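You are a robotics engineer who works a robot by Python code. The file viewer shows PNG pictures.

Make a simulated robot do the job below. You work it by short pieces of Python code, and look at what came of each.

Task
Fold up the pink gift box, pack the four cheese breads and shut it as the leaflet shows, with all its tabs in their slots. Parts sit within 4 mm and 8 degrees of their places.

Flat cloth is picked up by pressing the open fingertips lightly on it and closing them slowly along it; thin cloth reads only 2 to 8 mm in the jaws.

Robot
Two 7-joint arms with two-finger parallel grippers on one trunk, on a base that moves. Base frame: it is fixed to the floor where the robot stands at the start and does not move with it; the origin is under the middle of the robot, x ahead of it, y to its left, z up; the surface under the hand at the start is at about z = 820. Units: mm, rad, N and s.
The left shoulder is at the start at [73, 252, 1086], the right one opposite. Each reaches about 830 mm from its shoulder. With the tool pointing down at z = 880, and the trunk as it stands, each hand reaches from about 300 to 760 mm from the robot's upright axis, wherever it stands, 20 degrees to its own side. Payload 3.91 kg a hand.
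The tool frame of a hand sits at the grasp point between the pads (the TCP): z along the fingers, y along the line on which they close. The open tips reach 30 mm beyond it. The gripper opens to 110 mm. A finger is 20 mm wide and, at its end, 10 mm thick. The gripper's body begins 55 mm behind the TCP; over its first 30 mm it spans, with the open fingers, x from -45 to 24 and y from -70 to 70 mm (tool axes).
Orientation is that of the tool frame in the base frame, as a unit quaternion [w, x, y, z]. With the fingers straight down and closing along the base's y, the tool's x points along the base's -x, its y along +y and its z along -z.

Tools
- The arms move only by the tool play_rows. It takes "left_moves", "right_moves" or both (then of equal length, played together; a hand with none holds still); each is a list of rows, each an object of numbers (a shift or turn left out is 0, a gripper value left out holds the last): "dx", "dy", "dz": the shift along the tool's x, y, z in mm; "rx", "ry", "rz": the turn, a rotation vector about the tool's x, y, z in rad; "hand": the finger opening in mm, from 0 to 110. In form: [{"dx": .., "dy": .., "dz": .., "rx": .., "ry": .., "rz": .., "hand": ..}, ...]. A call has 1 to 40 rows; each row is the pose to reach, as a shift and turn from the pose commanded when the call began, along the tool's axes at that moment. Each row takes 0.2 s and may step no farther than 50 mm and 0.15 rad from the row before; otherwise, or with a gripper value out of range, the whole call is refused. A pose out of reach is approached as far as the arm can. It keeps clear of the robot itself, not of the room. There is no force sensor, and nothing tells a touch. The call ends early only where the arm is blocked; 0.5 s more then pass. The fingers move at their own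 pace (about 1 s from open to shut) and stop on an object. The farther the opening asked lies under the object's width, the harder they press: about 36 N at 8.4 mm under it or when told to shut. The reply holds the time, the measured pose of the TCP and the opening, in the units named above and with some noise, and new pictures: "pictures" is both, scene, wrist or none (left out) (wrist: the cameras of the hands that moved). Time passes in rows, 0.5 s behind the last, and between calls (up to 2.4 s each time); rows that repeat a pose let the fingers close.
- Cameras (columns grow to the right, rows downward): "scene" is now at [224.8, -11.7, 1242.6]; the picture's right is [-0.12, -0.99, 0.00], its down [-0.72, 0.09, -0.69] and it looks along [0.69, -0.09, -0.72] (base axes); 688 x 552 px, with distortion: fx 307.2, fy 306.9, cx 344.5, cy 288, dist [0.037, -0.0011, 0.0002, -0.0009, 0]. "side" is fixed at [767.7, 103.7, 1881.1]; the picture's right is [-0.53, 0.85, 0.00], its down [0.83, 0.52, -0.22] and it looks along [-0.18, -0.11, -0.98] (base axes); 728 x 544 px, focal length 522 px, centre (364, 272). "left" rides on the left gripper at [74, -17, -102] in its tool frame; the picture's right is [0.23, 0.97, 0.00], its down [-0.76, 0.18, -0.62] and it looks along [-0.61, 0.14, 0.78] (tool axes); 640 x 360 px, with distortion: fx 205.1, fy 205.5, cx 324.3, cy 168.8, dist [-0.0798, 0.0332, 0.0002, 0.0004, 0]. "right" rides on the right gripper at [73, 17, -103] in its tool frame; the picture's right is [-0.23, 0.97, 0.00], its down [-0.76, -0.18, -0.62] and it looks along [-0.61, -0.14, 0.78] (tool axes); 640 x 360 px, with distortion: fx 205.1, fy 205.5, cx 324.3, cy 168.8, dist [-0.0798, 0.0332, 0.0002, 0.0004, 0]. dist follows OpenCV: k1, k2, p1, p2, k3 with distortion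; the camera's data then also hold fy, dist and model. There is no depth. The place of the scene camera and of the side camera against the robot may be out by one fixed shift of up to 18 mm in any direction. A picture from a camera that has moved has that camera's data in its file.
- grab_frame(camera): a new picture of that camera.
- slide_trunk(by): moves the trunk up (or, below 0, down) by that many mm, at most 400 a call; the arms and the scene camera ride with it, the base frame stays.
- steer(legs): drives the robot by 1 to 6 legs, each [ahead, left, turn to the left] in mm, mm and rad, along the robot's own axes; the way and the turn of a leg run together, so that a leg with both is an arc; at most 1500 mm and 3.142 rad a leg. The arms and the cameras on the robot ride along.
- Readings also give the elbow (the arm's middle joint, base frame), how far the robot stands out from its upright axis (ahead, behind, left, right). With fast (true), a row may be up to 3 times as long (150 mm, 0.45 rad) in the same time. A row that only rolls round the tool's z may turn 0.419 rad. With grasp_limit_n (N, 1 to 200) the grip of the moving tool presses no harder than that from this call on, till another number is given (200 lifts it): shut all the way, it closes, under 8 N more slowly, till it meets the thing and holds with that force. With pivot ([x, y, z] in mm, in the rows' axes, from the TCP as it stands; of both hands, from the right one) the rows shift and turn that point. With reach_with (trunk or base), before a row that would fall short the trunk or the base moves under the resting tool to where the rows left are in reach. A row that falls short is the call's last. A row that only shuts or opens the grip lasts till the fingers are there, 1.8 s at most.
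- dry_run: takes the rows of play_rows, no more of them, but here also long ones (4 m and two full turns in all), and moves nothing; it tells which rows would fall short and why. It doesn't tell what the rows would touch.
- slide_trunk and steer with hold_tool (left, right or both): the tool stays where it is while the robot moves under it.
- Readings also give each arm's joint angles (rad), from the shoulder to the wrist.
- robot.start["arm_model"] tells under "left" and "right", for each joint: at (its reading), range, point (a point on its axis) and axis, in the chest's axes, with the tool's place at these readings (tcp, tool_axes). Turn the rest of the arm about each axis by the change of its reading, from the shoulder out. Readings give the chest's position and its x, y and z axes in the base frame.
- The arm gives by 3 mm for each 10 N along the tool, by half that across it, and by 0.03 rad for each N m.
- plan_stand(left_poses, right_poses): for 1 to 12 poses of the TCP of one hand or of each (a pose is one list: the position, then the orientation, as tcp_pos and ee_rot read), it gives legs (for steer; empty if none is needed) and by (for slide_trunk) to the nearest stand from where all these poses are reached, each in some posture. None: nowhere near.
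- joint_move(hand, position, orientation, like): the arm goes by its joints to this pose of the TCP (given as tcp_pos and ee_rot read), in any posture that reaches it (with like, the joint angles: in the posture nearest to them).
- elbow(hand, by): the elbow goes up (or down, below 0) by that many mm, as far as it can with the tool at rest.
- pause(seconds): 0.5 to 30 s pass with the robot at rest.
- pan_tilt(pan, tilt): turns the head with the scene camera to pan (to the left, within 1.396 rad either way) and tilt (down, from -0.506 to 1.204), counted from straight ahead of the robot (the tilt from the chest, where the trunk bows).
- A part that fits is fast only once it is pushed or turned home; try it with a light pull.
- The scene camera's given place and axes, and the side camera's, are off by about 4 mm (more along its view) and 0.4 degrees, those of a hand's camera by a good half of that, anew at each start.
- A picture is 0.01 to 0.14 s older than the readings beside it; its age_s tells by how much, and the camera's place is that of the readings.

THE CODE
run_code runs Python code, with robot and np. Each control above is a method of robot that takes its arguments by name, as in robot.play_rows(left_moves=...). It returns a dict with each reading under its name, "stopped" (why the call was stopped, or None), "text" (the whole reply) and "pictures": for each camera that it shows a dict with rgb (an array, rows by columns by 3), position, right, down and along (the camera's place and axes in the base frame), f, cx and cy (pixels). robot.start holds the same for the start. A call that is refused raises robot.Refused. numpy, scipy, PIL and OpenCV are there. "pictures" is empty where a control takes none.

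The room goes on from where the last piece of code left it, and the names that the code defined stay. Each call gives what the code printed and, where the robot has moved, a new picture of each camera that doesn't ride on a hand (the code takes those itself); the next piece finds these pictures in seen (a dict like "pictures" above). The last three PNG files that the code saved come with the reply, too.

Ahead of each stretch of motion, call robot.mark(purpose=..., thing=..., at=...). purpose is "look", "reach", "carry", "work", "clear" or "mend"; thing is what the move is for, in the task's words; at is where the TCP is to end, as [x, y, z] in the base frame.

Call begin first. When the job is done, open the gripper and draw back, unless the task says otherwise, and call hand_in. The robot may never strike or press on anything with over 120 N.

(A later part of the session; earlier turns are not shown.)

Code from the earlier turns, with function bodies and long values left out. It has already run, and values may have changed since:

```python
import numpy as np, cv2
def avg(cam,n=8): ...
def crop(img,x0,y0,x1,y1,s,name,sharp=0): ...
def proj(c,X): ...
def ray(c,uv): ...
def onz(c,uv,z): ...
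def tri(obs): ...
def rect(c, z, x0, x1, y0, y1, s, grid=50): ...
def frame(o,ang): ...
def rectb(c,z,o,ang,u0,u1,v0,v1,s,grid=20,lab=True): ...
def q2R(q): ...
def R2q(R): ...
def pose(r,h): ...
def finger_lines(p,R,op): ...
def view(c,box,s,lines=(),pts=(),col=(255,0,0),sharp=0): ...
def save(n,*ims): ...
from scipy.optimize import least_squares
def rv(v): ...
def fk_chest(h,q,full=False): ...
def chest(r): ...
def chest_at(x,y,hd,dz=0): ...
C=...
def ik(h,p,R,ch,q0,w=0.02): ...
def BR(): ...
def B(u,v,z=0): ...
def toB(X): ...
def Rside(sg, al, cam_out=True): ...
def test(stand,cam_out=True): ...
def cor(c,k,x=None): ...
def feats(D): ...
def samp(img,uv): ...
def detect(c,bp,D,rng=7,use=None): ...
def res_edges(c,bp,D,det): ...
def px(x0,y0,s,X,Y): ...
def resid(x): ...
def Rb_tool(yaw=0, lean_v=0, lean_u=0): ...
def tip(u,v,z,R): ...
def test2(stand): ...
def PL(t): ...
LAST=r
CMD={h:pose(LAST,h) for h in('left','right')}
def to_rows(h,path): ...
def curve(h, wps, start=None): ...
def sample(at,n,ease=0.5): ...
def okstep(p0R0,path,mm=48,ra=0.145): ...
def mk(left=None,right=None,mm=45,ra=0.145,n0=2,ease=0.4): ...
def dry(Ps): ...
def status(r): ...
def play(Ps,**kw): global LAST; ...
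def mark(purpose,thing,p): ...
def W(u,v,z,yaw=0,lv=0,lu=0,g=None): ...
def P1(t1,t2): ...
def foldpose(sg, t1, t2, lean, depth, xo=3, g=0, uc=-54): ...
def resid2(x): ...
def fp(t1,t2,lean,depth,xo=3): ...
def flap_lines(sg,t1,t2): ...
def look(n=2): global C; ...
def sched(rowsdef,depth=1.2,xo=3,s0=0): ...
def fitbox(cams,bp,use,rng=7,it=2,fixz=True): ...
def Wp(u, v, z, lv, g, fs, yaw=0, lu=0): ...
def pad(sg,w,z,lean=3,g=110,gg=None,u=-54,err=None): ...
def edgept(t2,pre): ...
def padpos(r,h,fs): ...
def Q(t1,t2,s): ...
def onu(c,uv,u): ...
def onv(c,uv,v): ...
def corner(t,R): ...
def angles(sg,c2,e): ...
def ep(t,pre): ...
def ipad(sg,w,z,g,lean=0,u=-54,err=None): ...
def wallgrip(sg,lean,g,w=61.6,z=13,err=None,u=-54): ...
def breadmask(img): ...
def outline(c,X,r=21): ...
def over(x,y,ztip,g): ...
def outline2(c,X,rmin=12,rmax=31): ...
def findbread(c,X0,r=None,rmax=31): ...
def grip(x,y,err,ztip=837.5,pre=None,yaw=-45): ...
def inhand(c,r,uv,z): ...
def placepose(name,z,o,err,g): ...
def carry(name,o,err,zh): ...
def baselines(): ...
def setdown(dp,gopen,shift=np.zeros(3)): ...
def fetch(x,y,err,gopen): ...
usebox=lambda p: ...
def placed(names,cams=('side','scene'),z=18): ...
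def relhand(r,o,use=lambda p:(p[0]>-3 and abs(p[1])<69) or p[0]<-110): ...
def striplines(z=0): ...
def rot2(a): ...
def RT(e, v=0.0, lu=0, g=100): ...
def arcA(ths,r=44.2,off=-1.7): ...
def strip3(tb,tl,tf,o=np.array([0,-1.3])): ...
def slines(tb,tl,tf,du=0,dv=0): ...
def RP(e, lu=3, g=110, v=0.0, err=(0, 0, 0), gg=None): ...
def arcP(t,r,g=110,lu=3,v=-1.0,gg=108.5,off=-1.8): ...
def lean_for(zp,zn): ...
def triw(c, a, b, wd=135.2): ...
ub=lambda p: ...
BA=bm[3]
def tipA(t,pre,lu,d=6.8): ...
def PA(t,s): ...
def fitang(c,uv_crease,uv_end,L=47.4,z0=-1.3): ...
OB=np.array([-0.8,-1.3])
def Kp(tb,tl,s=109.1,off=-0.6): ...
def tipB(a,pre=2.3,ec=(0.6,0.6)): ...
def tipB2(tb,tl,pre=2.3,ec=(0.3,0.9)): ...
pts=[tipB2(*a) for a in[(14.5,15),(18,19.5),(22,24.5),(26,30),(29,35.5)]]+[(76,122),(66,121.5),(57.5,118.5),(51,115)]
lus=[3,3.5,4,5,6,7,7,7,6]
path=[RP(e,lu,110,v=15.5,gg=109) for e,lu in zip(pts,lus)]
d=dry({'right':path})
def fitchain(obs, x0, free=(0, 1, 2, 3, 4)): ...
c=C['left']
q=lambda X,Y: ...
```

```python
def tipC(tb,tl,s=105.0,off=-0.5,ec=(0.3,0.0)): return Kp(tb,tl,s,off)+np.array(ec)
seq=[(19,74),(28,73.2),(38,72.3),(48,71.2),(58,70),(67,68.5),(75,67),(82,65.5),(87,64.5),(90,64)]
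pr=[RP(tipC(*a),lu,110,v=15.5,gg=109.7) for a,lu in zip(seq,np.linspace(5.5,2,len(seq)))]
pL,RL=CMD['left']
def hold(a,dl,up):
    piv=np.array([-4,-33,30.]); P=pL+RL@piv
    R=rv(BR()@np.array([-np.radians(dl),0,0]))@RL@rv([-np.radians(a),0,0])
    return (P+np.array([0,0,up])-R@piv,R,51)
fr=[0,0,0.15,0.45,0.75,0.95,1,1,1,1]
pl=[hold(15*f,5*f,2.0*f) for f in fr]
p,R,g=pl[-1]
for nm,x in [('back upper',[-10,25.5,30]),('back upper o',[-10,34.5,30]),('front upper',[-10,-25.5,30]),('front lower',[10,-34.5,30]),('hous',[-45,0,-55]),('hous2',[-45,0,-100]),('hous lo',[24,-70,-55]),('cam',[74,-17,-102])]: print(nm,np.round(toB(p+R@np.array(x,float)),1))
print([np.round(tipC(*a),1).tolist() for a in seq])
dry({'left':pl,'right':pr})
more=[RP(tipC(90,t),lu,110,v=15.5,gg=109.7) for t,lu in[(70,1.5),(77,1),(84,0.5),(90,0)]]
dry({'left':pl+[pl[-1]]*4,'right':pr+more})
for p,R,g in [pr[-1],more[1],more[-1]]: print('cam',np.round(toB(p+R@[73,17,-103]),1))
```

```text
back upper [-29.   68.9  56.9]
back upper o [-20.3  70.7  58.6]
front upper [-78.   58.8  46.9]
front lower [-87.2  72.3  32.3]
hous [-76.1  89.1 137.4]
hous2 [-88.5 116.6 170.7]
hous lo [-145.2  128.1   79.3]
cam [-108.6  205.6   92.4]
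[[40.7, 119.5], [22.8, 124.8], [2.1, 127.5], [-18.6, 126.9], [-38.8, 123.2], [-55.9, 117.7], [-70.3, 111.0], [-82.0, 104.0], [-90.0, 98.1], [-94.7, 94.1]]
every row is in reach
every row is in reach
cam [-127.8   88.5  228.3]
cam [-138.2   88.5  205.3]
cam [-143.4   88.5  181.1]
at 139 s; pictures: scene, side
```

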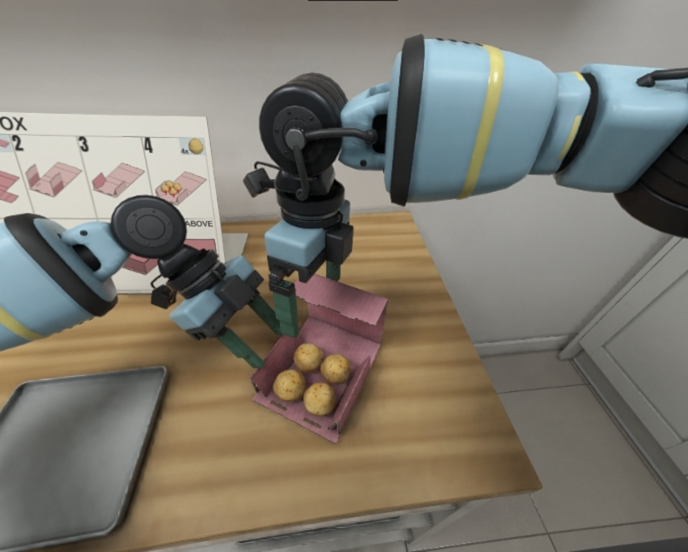

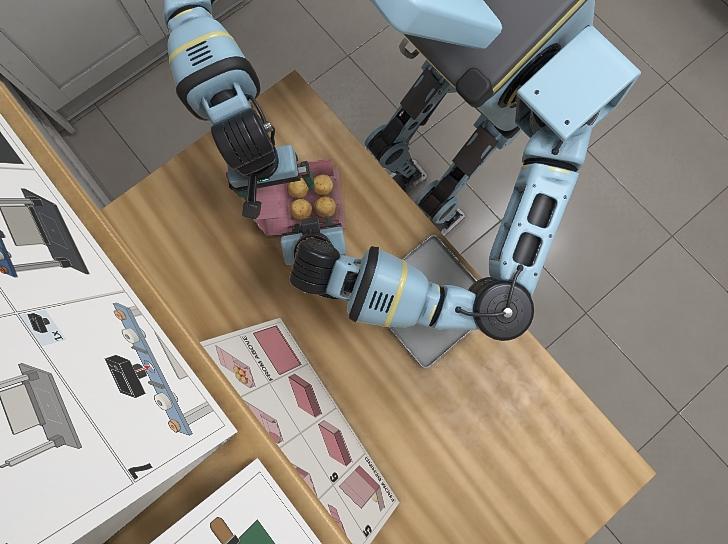

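```python
OB=np.array([-1.7,-1.3])
def tipC(tb,tl,s=105.0,off=-1.3,ec=(0.3,0.0)): return Kp(tb,tl,s,off)+np.array(ec)
seq=[(18,74.2),(26,73.4),(36,72.4),(46,71.4),(56,70.2),(65,68.8),(73,67.3),(79,66),(83,65),(85,64.5)]
pr=[RP(tipC(*a),lu,110,v=15.0,gg=109.7) for a,lu in zip(seq,np.linspace(5.5,2,len(seq)))]
fr=[0,0,0.12,0.4,0.7,0.92,1,1,1,1]
pl=[hold(15*f,5*f,1.8*f) for f in fr]
mark('work','pink gift box back wall',pr[-1][0])
r=play({'left':pl,'right':pr}); print(np.round(padpos(r,'right',1),1),np.round(tipC(*seq[-1]),1))
look(2)
save('a.png',view(C['right'],(160,0,560,260),3.6,slines(85,64.5,97,0,-3)))
save('c.png',view(C['left'],(200,0,500,220),4.8,slines(85,64.5,97,-3.4,-3.5)))
save('b.png',view(C['scene'],(220,290,400,460),5.5,slines(85,64.5,97,-2,-1)))
```

```text
left tip [-53.9  72.1  50.4] err [0.2 0.8 5.1] rot [-0.006  0.008 -0.006] open 50.6 q [ 1.64  0.78 -1.18  1.88  1.78 -1.16 -1.05]
right tip [-145.4   14.8  103.3] err [-3.7 -0.3 -0.4] rot [ 0.004 -0.002 -0.001] open 109.7 q [ 2.35  0.04 -1.67  1.81 -1.31  1.4   0.72]
t 141.0 chest [130.1, -79.9, 1110.4] stopped None
[-90.6  14.7 101.5] [-86.9 101.8]
at 141 s; pictures: scene, side, a.png, c.png, b.png
```

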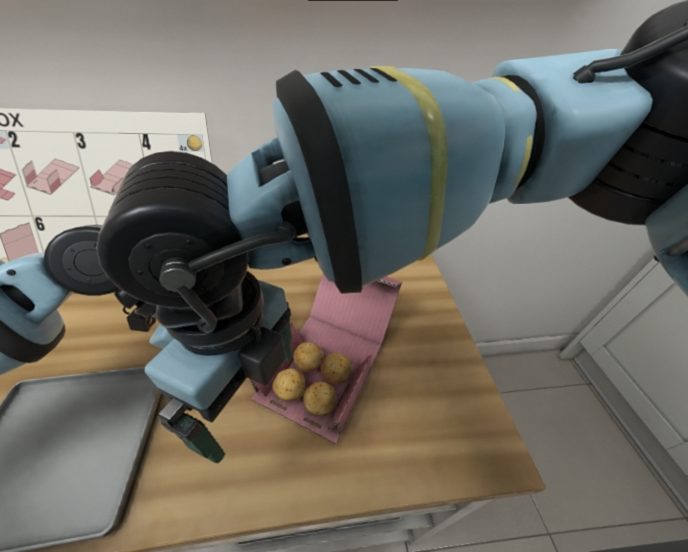

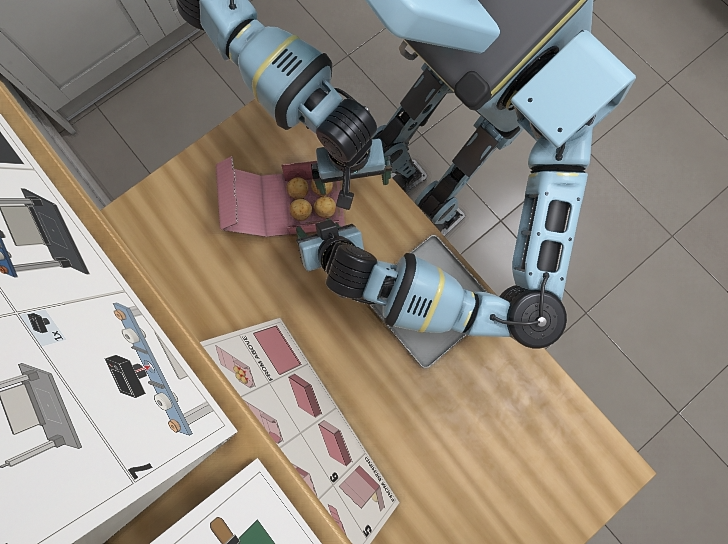

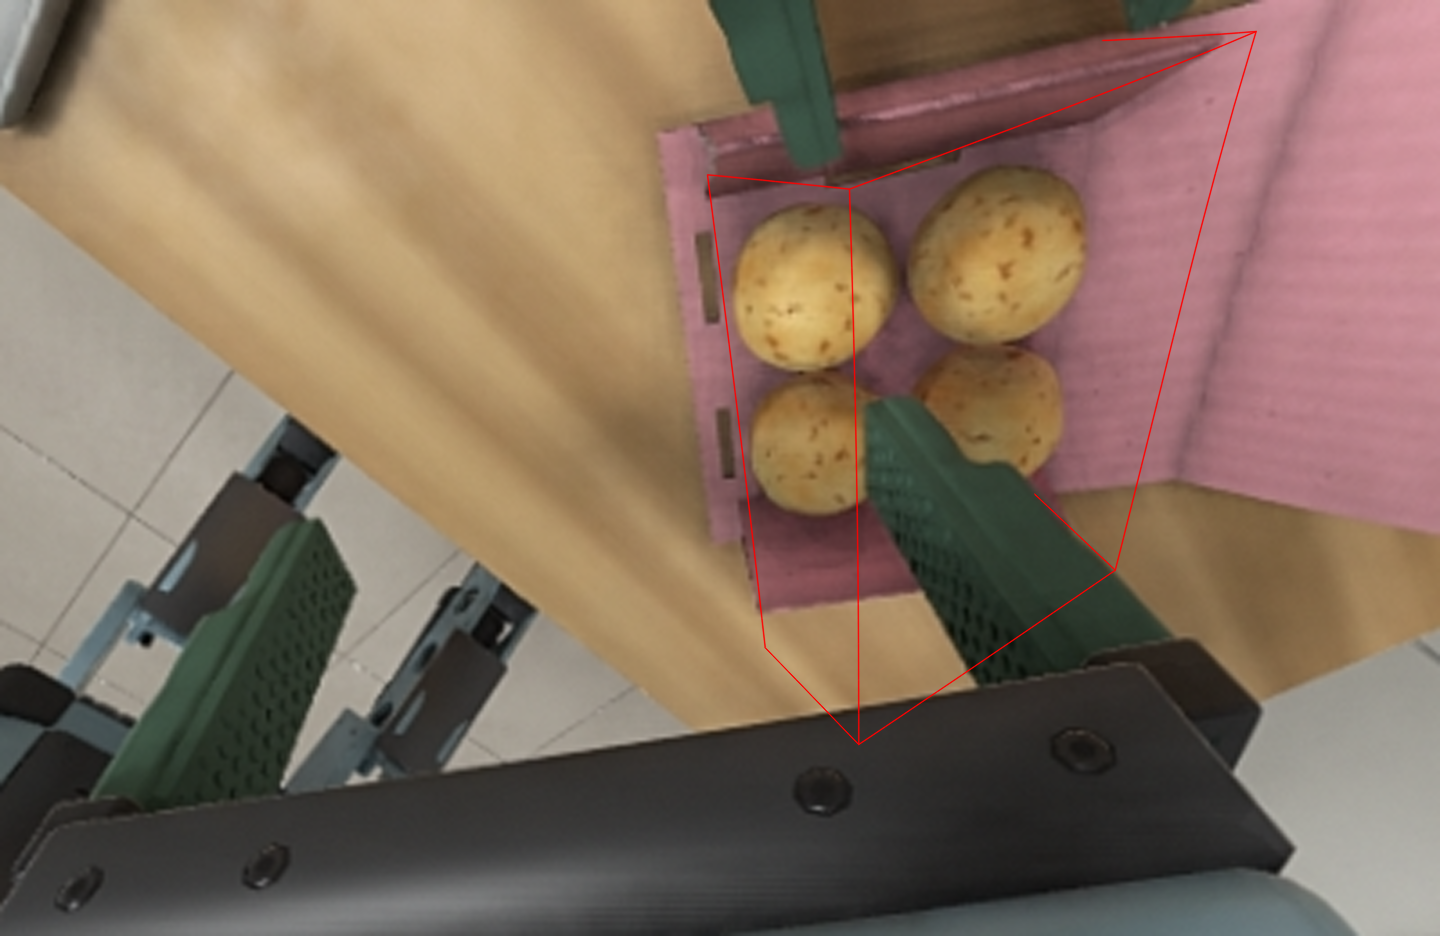

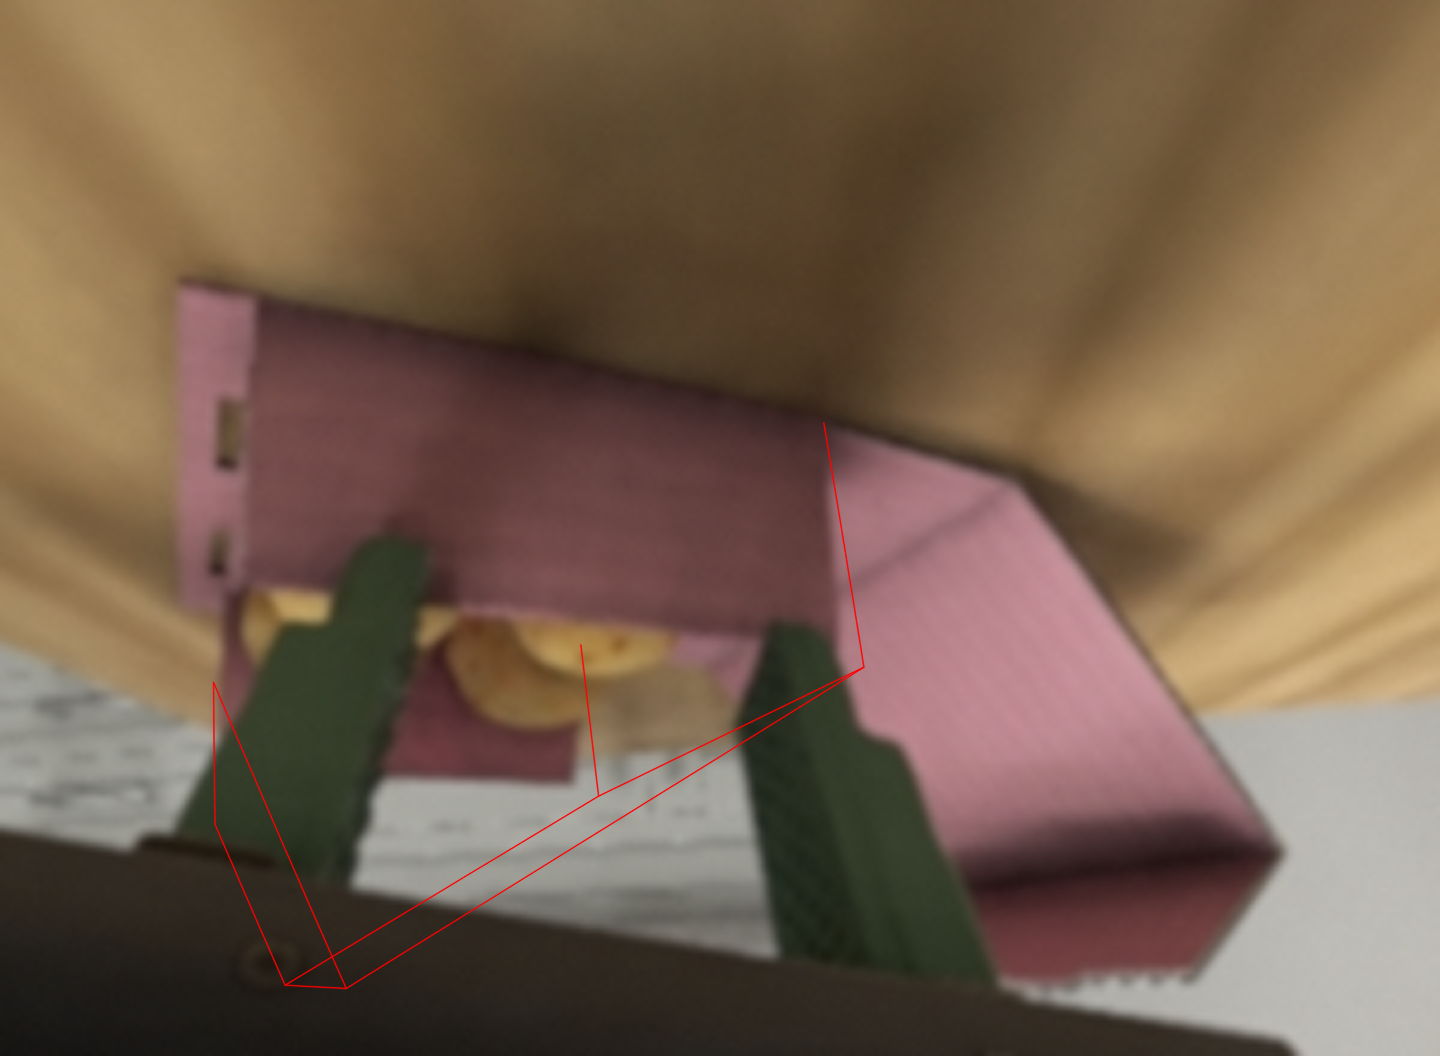

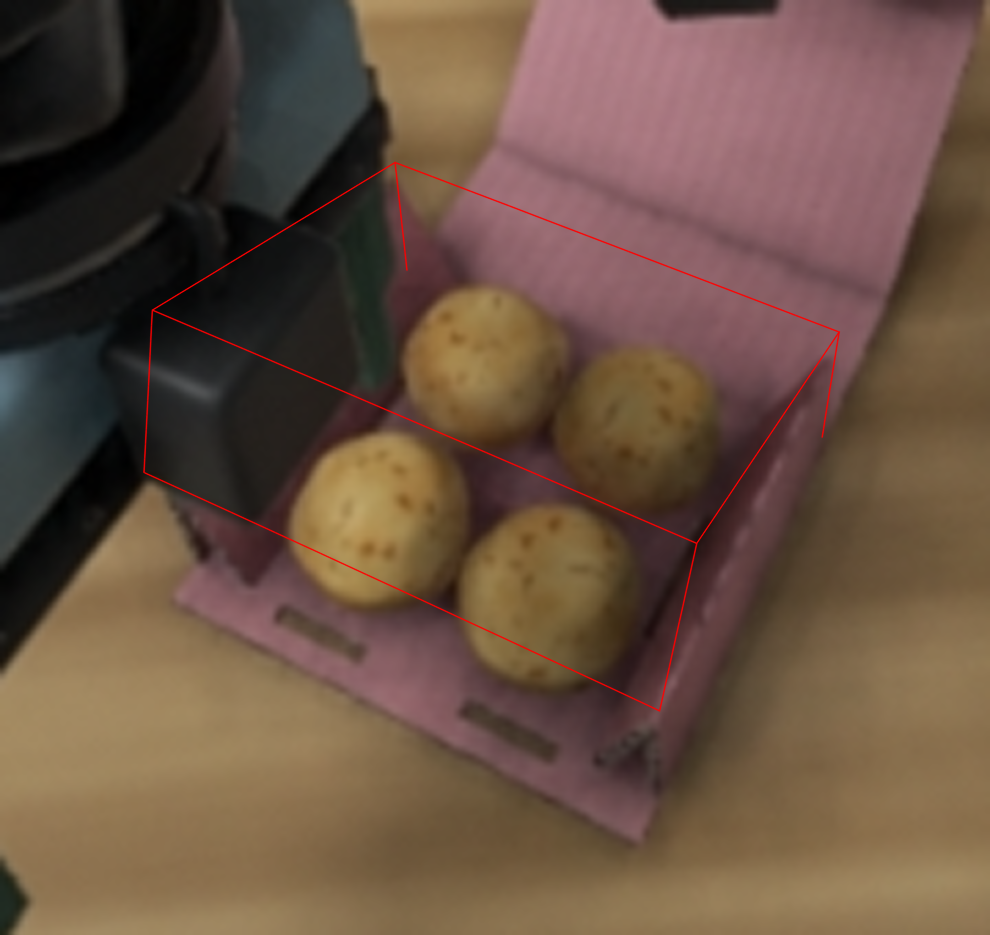

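```python
ub2=lambda p: usebox(p) and p[0]<5
for k in ('side','scene','right'):
    try:
        bb=fitbox([k],np.r_[B(-2,-1,0),BA-0.006],ub2); print(k,np.round(toB(bb[:3]),1),np.degrees(bb[3]-BA))
    except Exception as e: print(k,e)
c=C['left']; q=lambda X,Y: px(200,0,4.8,X,Y)
print(fitchain([(c,0,1,q(830,420)),(c,1,1,q(1019,481)),(c,2,1,q(1283,852)),(c,3,1,q(1197,979))],[3,33,97,-3.4,-3.5],free=(0,1,2,3)))
placed(['BR','FL','BL','FR'],cams=('scene',))
save('a.png',view(C['side'],(200,140,360,260),8,slines(3,33,97,-2.5,-2.5)))
save('b.png',view(C['right'],(340,0,640,260),4,slines(3,33,97,0,-3)))
```

```text
{'side': (2, 0.0)} [ 530.5 -224.6  823. ] -50.31154425183184
side [-1.4 -1.2  0. ] -0.7306805804599539
{} [ 122.2 -564.2  823. ] -49.06089243172186
scene [  -7.6 -532.2    0. ] 0.5199712396500237
{'right': (3, 0.01)} [ 580.5 -185.7  823. ] -50.847302742225025
right [ 1.4 62.2  0. ] -1.266439070853141
(array([ 2.8, 45.2, 97.4, -2.8, -3.5]), array([-1.1,  0.8,  0.1, -1.1,  2.5,  0.4, -0.7,  0.4]))
{'scene': (21, 0.62)} [ 531.2 -225.4  823. ] -49.05693272739491
bread [ 492.5 -218.4   22.4] 35 0.43
    scene BR [-30.6 -24.7  18. ]
bread [ 497.9 -147.3   22.7] 33 0.44
    scene FL [-80.8  26.   18. ]
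bread [ 528.8 -187.1   22.6] 32 0.57
    scene BL [-30.5  23.2  18. ]
bread [ 459.9 -179.2   22.6] 37 0.41
    scene FR [-81.6 -23.6  18. ]
at 141 s; pictures: a.png, b.png
```

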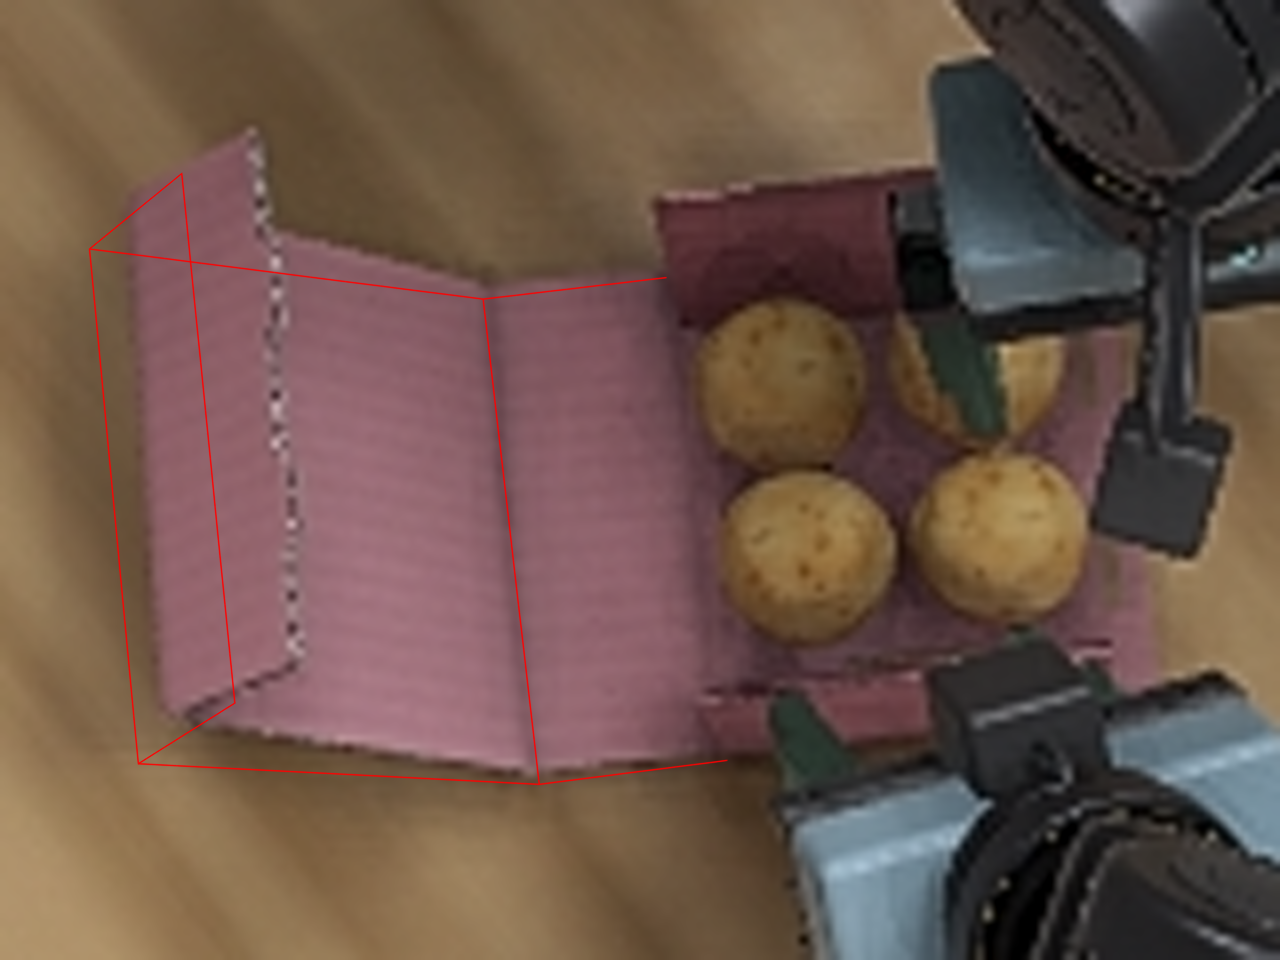

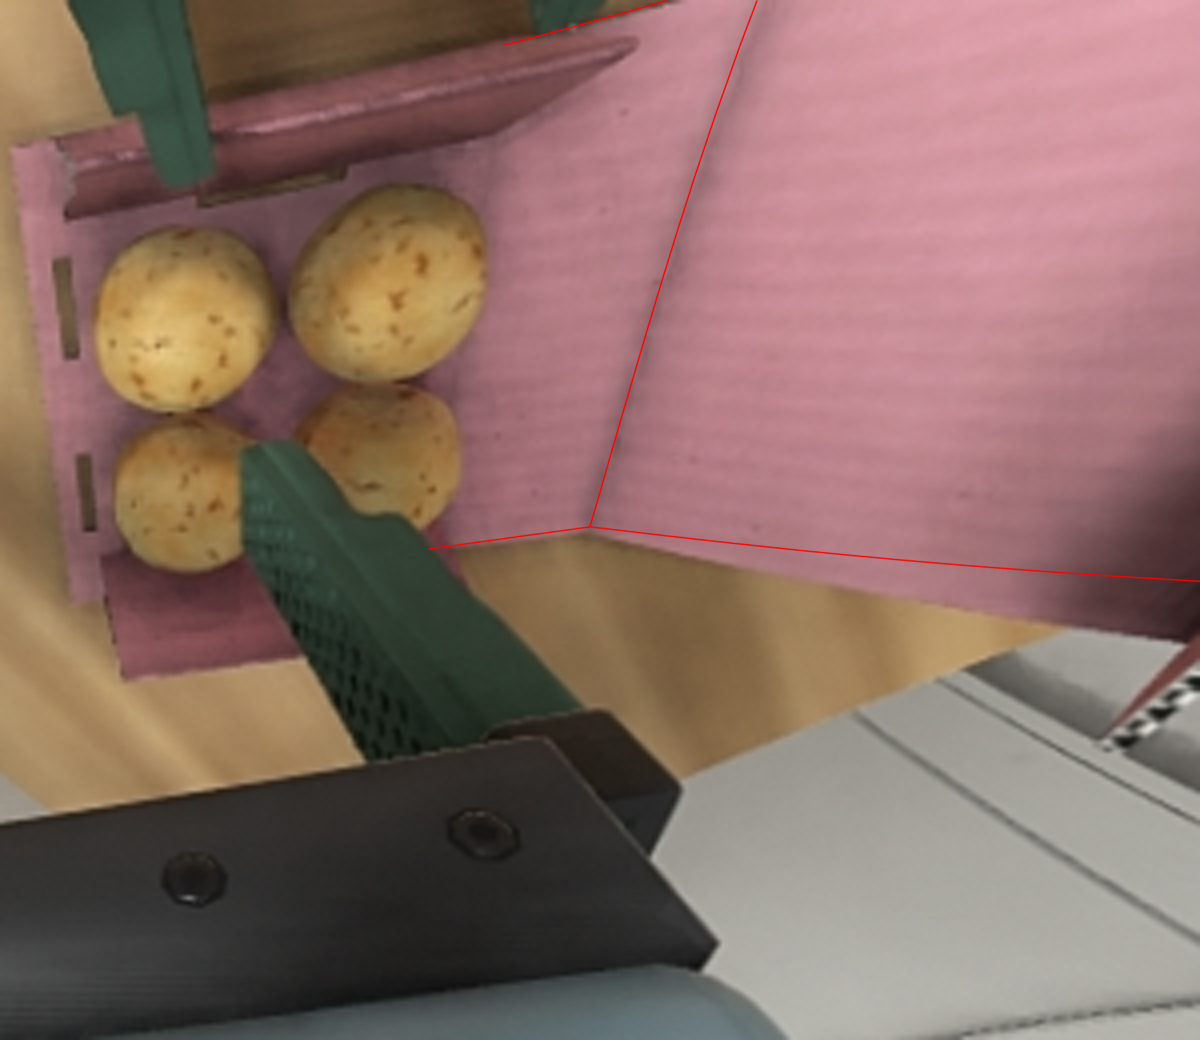

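```python
def tipK(tb,tl,lu=3,d=23): l=np.radians(lu); return Kp(tb,tl,108.0,-1.5)-d*np.array([np.sin(l),np.cos(l)])
print(np.round(Kp(2.8,45.2,108,-1.5),1),np.round(tipK(2.8,45.2),1))
wp=[RP(e,3,110,v=15,gg=109.7) for e in [(-30,121),(60,129),(115,120),(133,92),(131,66),(126,58.5)]]
Ps=mk(right=wp,mm=42,ease=0.45)
print(len(Ps['right']),[np.round(toB(p+R@[0,55,30])[[0,2]],0).tolist() for p,R,g in Ps['right']])
d=dry(Ps)
if 'every row' in d['text']:
    mark('mend','pink gift box lid',Ps['right'][-1][0])
    r=play(Ps); print(np.round(padpos(r,'right',1),1))
    look(2)
    save('a.png',view(C['right'],(100,0,520,260),3.4,slines(2.8,45.2,97.4,0,-3)))
    save('c.png',view(C['left'],(320,60,520,240),5,slines(2.8,45.2,97.4,-2.8,-3.5)))
    save('b.png',view(C['scene'],(230,230,420,450),4.5,slines(2.8,45.2,97.4,-2,-1)))
```

```text
[120.5  80.3] [119.3  57.4]
9 [[-67.0, 110.0], [-41.0, 119.0], [-9.0, 124.0], [28.0, 128.0], [65.0, 129.0], [104.0, 124.0], [128.0, 106.0], [133.0, 78.0], [126.0, 58.0]]
every row is in reach
left tip [-52.4  71.2  51.4] err [ 1.4 -0.2  6. ] rot [-0.007  0.003  0.001] open 50.4 q [ 1.63  0.78 -1.19  1.87  1.78 -1.15 -1.05]
right tip [69.1 12.8 60.4] err [-2.  -2.2 -0.9] rot [ 0.001  0.003 -0.001] open 109.7 q [ 2.21  0.26 -1.76  1.4  -1.37  1.44  0.1 ]
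t 143.3 chest [130.1, -79.9, 1112.9] stopped None
[123.9  12.8  57.4]
at 143 s; pictures: scene, side, a.png, c.png, b.png
```

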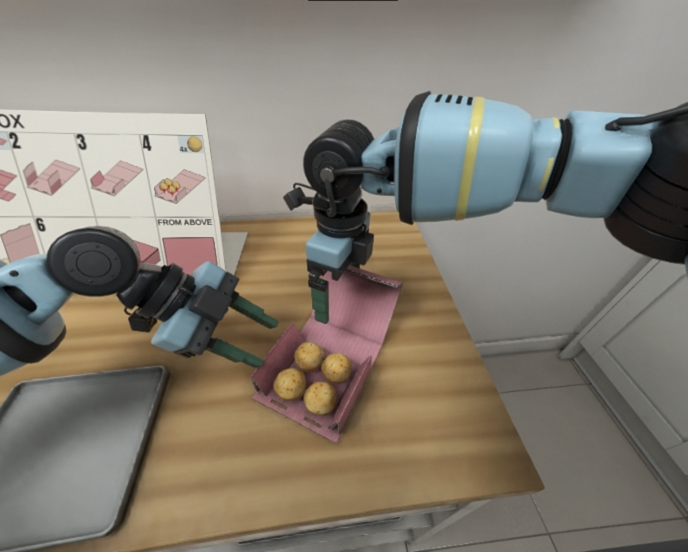

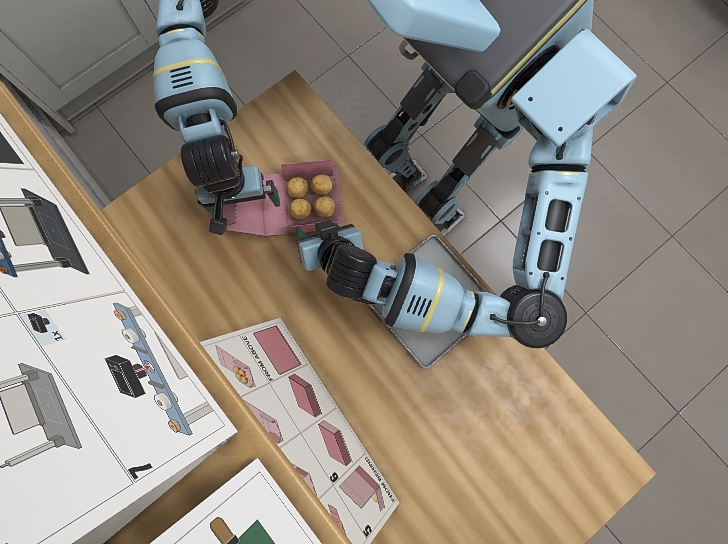

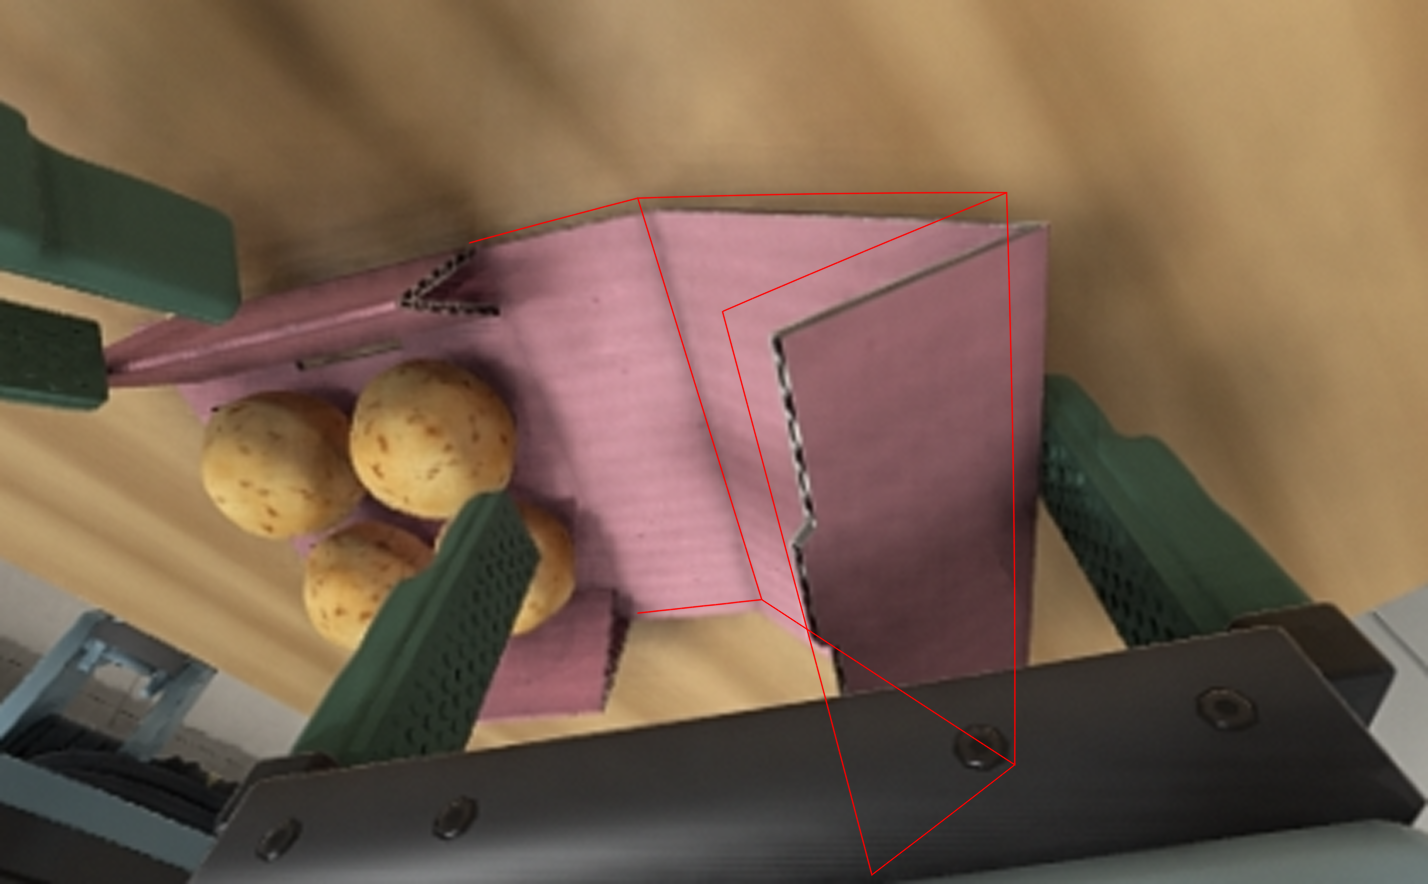

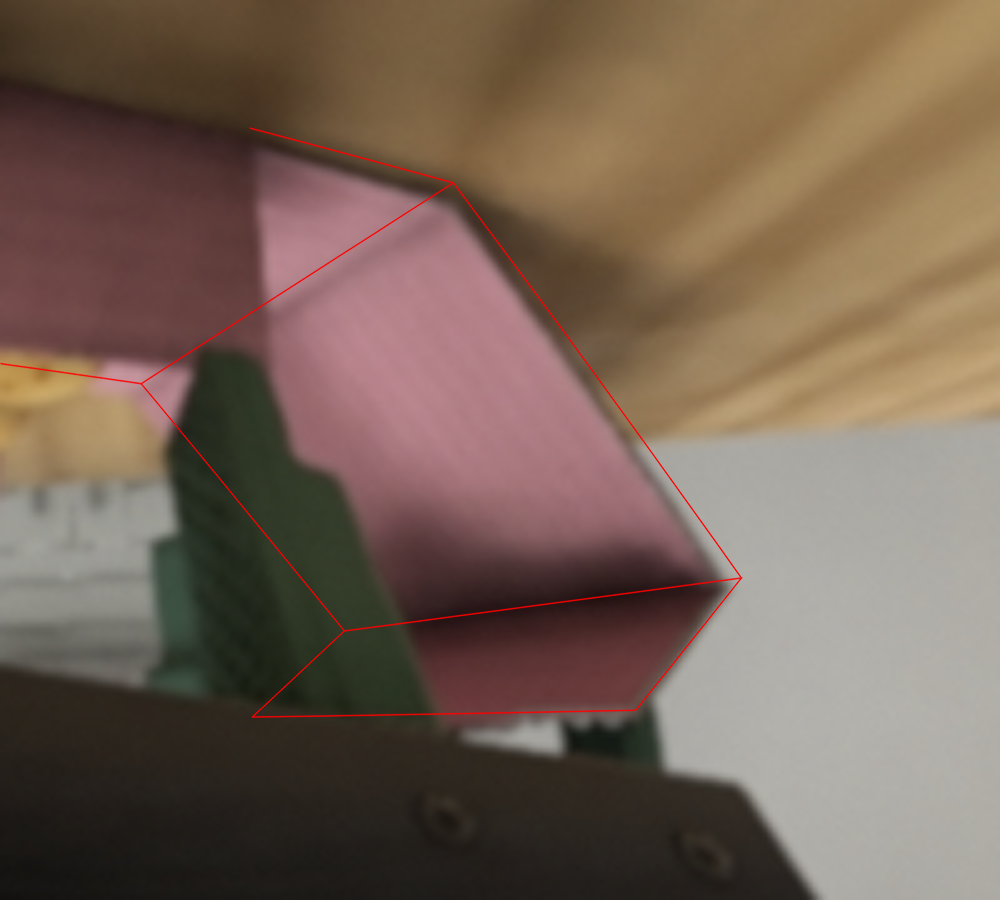

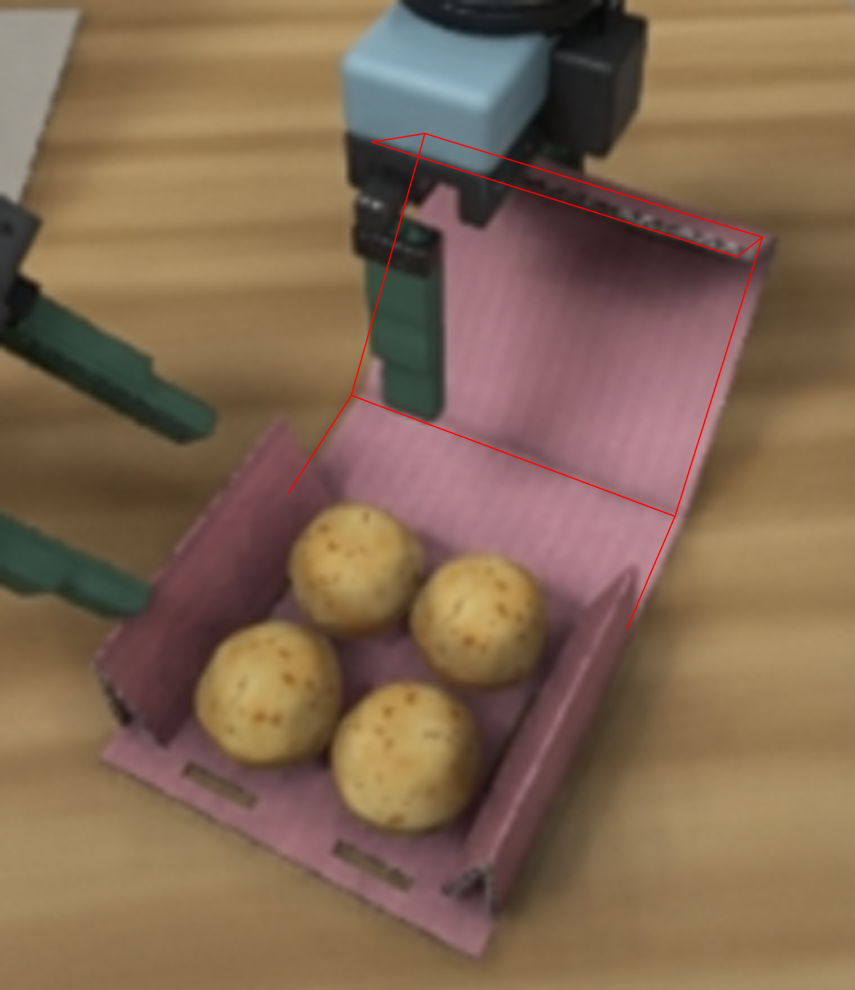

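```python
def fitpts(obs,x0=(0,0,0)):
    def f(x):
        o=B(x[0],x[1],0); Rb=rv([0,0,BA+np.radians(x[2])])
        return np.concatenate([proj(c,o+Rb@np.array(X,float))-uv for c,X,uv in obs])
    s=least_squares(f,x0); return np.round(s.x,2),np.round(s.fun,1)
c=C['scene']; q=lambda X,Y: px(230,230,4.5,X,Y)
print(fitpts([(c,(-117,67.6,-1.3),q(101,757)),(c,(-117,-67.6,-1.3),q(481,957)),(c,(-1.5,-67.8,45),q(636,568)),(c,(-1.5,67.8,45),q(282,420)),(c,(48.8,-67.6,1),q(682,521))]))
c=C['right']; q=lambda X,Y: px(100,0,3.4,X,Y)
print(fitchain([(c,0,1,q(478,249)),(c,0,-1,q(632,617)),(c,1,1,q(646,209)),(c,1,-1,q(765,611)),(c,2,1,q(1043,226)),(c,3,1,q(778,337))],[3,45,97,1,-4]))
print(fitpts([(c,(0,67.6,-1.3),q(478,249)),(c,(0,-67.6,-1.3),q(632,617)),(c,(48.8,67.6,0),q(646,209)),(c,(48.8,-67.6,0),q(765,611)),(c,(-1.5,67.8,45),q(404,301))]))
save('a.png',view(C['side'],(200,140,360,260),8,slines(2.8,45.2,97,-2,-3)+baselines()[:2]))
```

```text
(array([-0.14, -3.32, -1.71]), array([ 0.4,  1. , -1. ,  0.6,  0.6, -0.9,  0. , -1.1,  0.2, -0.3]))
(array([ 7.6, 38. , 96.6,  1.6, -6.3]), array([ 0.6,  1.8,  3.3,  0.2, -0.8,  1.9,  0.2,  0.3, -0.8, -3.4, -0.2,
        0.8]))
(array([ 0.79, -4.81, -1.69]), array([ 1.1, -0.2,  0.9, -0.4,  2. ,  0.1, -1.5, -2.3, -2.2,  1.5]))
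at 143 s; pictures: a.png
```

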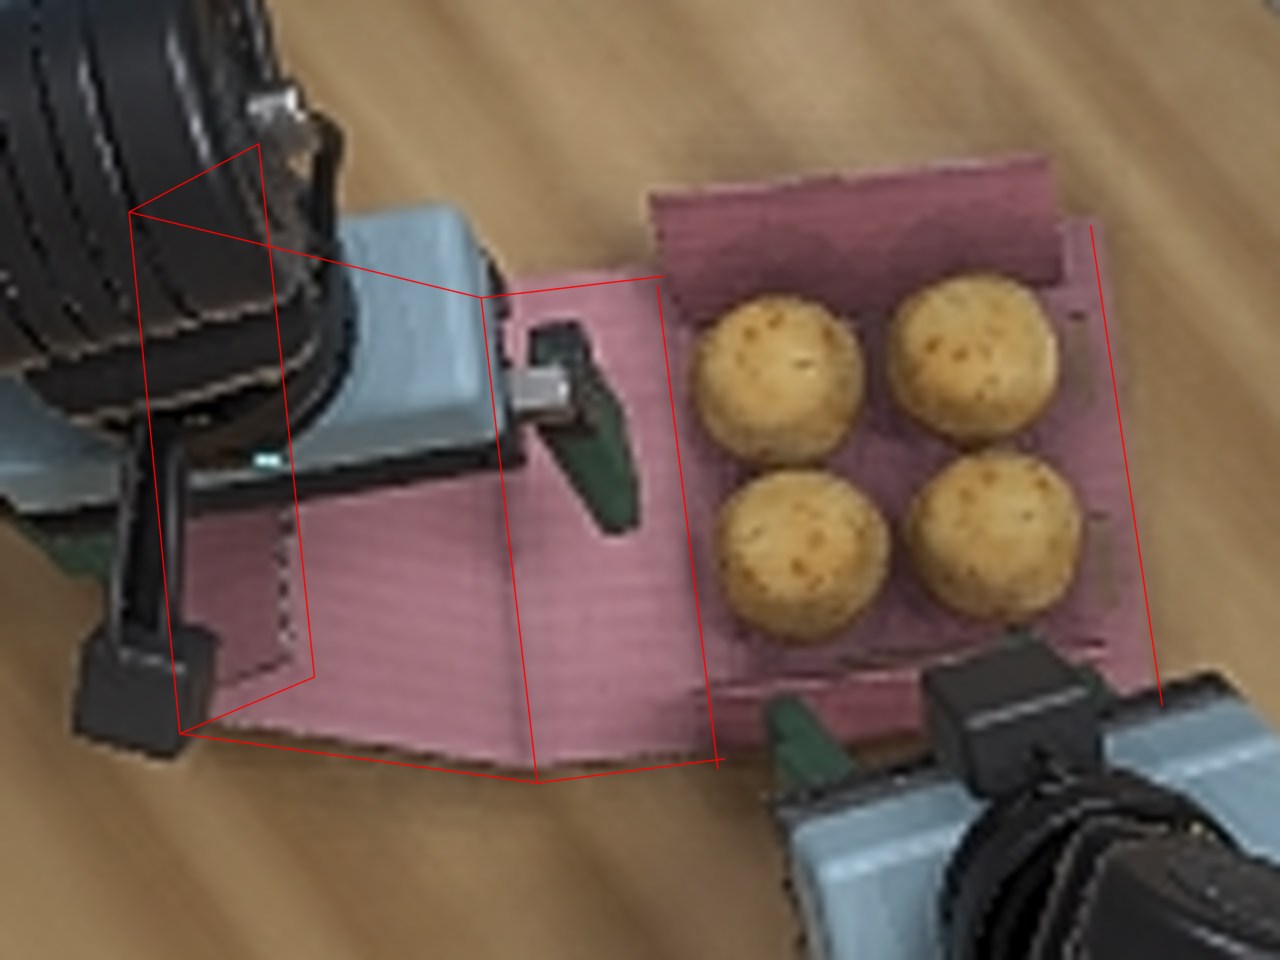

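```python
BO=B(-0.9,-3.7,0); BA=BA+np.radians(-1.6)
c=C['right']; q=lambda X,Y: px(100,0,3.4,X,Y)
x,res=fitchain([(c,0,1,q(478,249)),(c,0,-1,q(632,617)),(c,1,1,q(646,209)),(c,1,-1,q(765,611)),(c,2,1,q(1043,226)),(c,3,1,q(778,337))],[3,45,97,1,-1]); print(x,res)
c=C['left']; q=lambda X,Y: px(320,60,5,X,Y)
print(fitchain([(c,0,1,q(253,141)),(c,1,1,q(452,199)),(c,2,1,q(727,589)),(c,3,1,q(633,715))],[3,45,97,-1,-2],free=(0,1,2,3,4)))
print(np.round(padpos(LAST,'right',1),1),np.round(strip3(*x[:3]),1))
status(LAST)
```

```text
[ 5.6 40.1 98.4  1.4 -0.9] [ 0.6 -0.2  0.7 -0.4  0.6  0.9 -2.  -0.5  0.  -0.5 -0.1  0.2]
(array([ 4.8, 42.5, 97. , -0.5, -2. ]), array([ 0.6, -0.7, -0.1,  0.5, -0. , -0.8, -0.6,  0.4]))
[124.3  20.   57.4] [[  0.   -1.3]
 [ 48.7   3.5]
 [124.   80.6]
 [ 85.6 108.4]]
left tip [-53.5  73.4  51.4] err [ 1.5 -0.1  6. ] rot [-0.008  0.003  0.001] open 50.4 q [ 1.63  0.78 -1.19  1.87  1.78 -1.15 -1.05]
right tip [69.5 18.5 60.4] err [-2.  -2.3 -0.9] rot [ 0.001  0.003 -0.001] open 109.7 q [ 2.21  0.26 -1.76  1.4  -1.37  1.44  0.1 ]
t 143.3 chest [130.1, -79.9, 1112.9] stopped None
at 143 s; pictures: none, as the robot has not moved
```

```python
OB=np.array([-0.7,-1.3])
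def ecf(e): return e+np.array([0.5+2.3*np.clip(-e[0]/80,0,1),0.2])
pts=[tipK(*a) for a in[(7,45),(11,52),(16,59),(22,65)]]+[Kp(tb,tl,85,-1.3) for tb,tl in[(31,68.5),(42,70),(53,70),(63,69.5),(71,68.5),(77,67.3),(81,66.3),(83,66)]]
pts=[ecf(e) for e in pts]
print(np.round(pts,1).tolist())
pr=[RP(e,lu,110,v=v,gg=109.7) for e,lu,v in zip(pts,np.linspace(3,2,len(pts)),[21.3,20.3]+[19.8]*10)]
d=dry({'right':pr})
if 'every row' in d['text']:
    mark('work','pink gift box back wall',pr[-1][0])
    r=play({'right':pr}); print(np.round(padpos(r,'right',1),1),np.round(Kp(83,66,85,-1.3),1))
    look(2)
    save('a.png',view(C['right'],(160,0,560,260),3.6,slines(83,66,97,1.4,-1)))
    save('c.png',view(C['left'],(200,0,500,220),4.8,slines(83,66,97,-1,-2)))
    save('b.png',view(C['scene'],(220,290,400,460),5.5,slines(83,66,97,0.5,0.5)))
```

```text
[[114.8, 66.1], [97.0, 80.8], [75.0, 93.3], [51.1, 102.0], [29.0, 108.1], [5.5, 110.9], [-15.5, 109.9], [-33.5, 106.0], [-46.7, 101.3], [-55.8, 97.2], [-61.5, 94.2], [-64.5, 92.3]]
every row is in reach
left tip [-53.6  72.9  51.1] err [ 1.4 -0.6  5.7] rot [-0.007  0.003  0.   ] open 50.4 q [ 1.63  0.78 -1.19  1.87  1.78 -1.14 -1.05]
right tip [-117.3   20.4   95.4] err [1.6 0.5 1.2] rot [ 0.002 -0.012 -0.007] open 110.0 q [ 2.32  0.07 -1.68  1.77 -1.35  1.42  0.69]
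t 146.0 chest [129.8, -80.2, 1113.0] stopped None
[-62.3  20.   94.2] [-66.9  92.1]
at 146 s; pictures: scene, side, a.png, c.png, b.png
```

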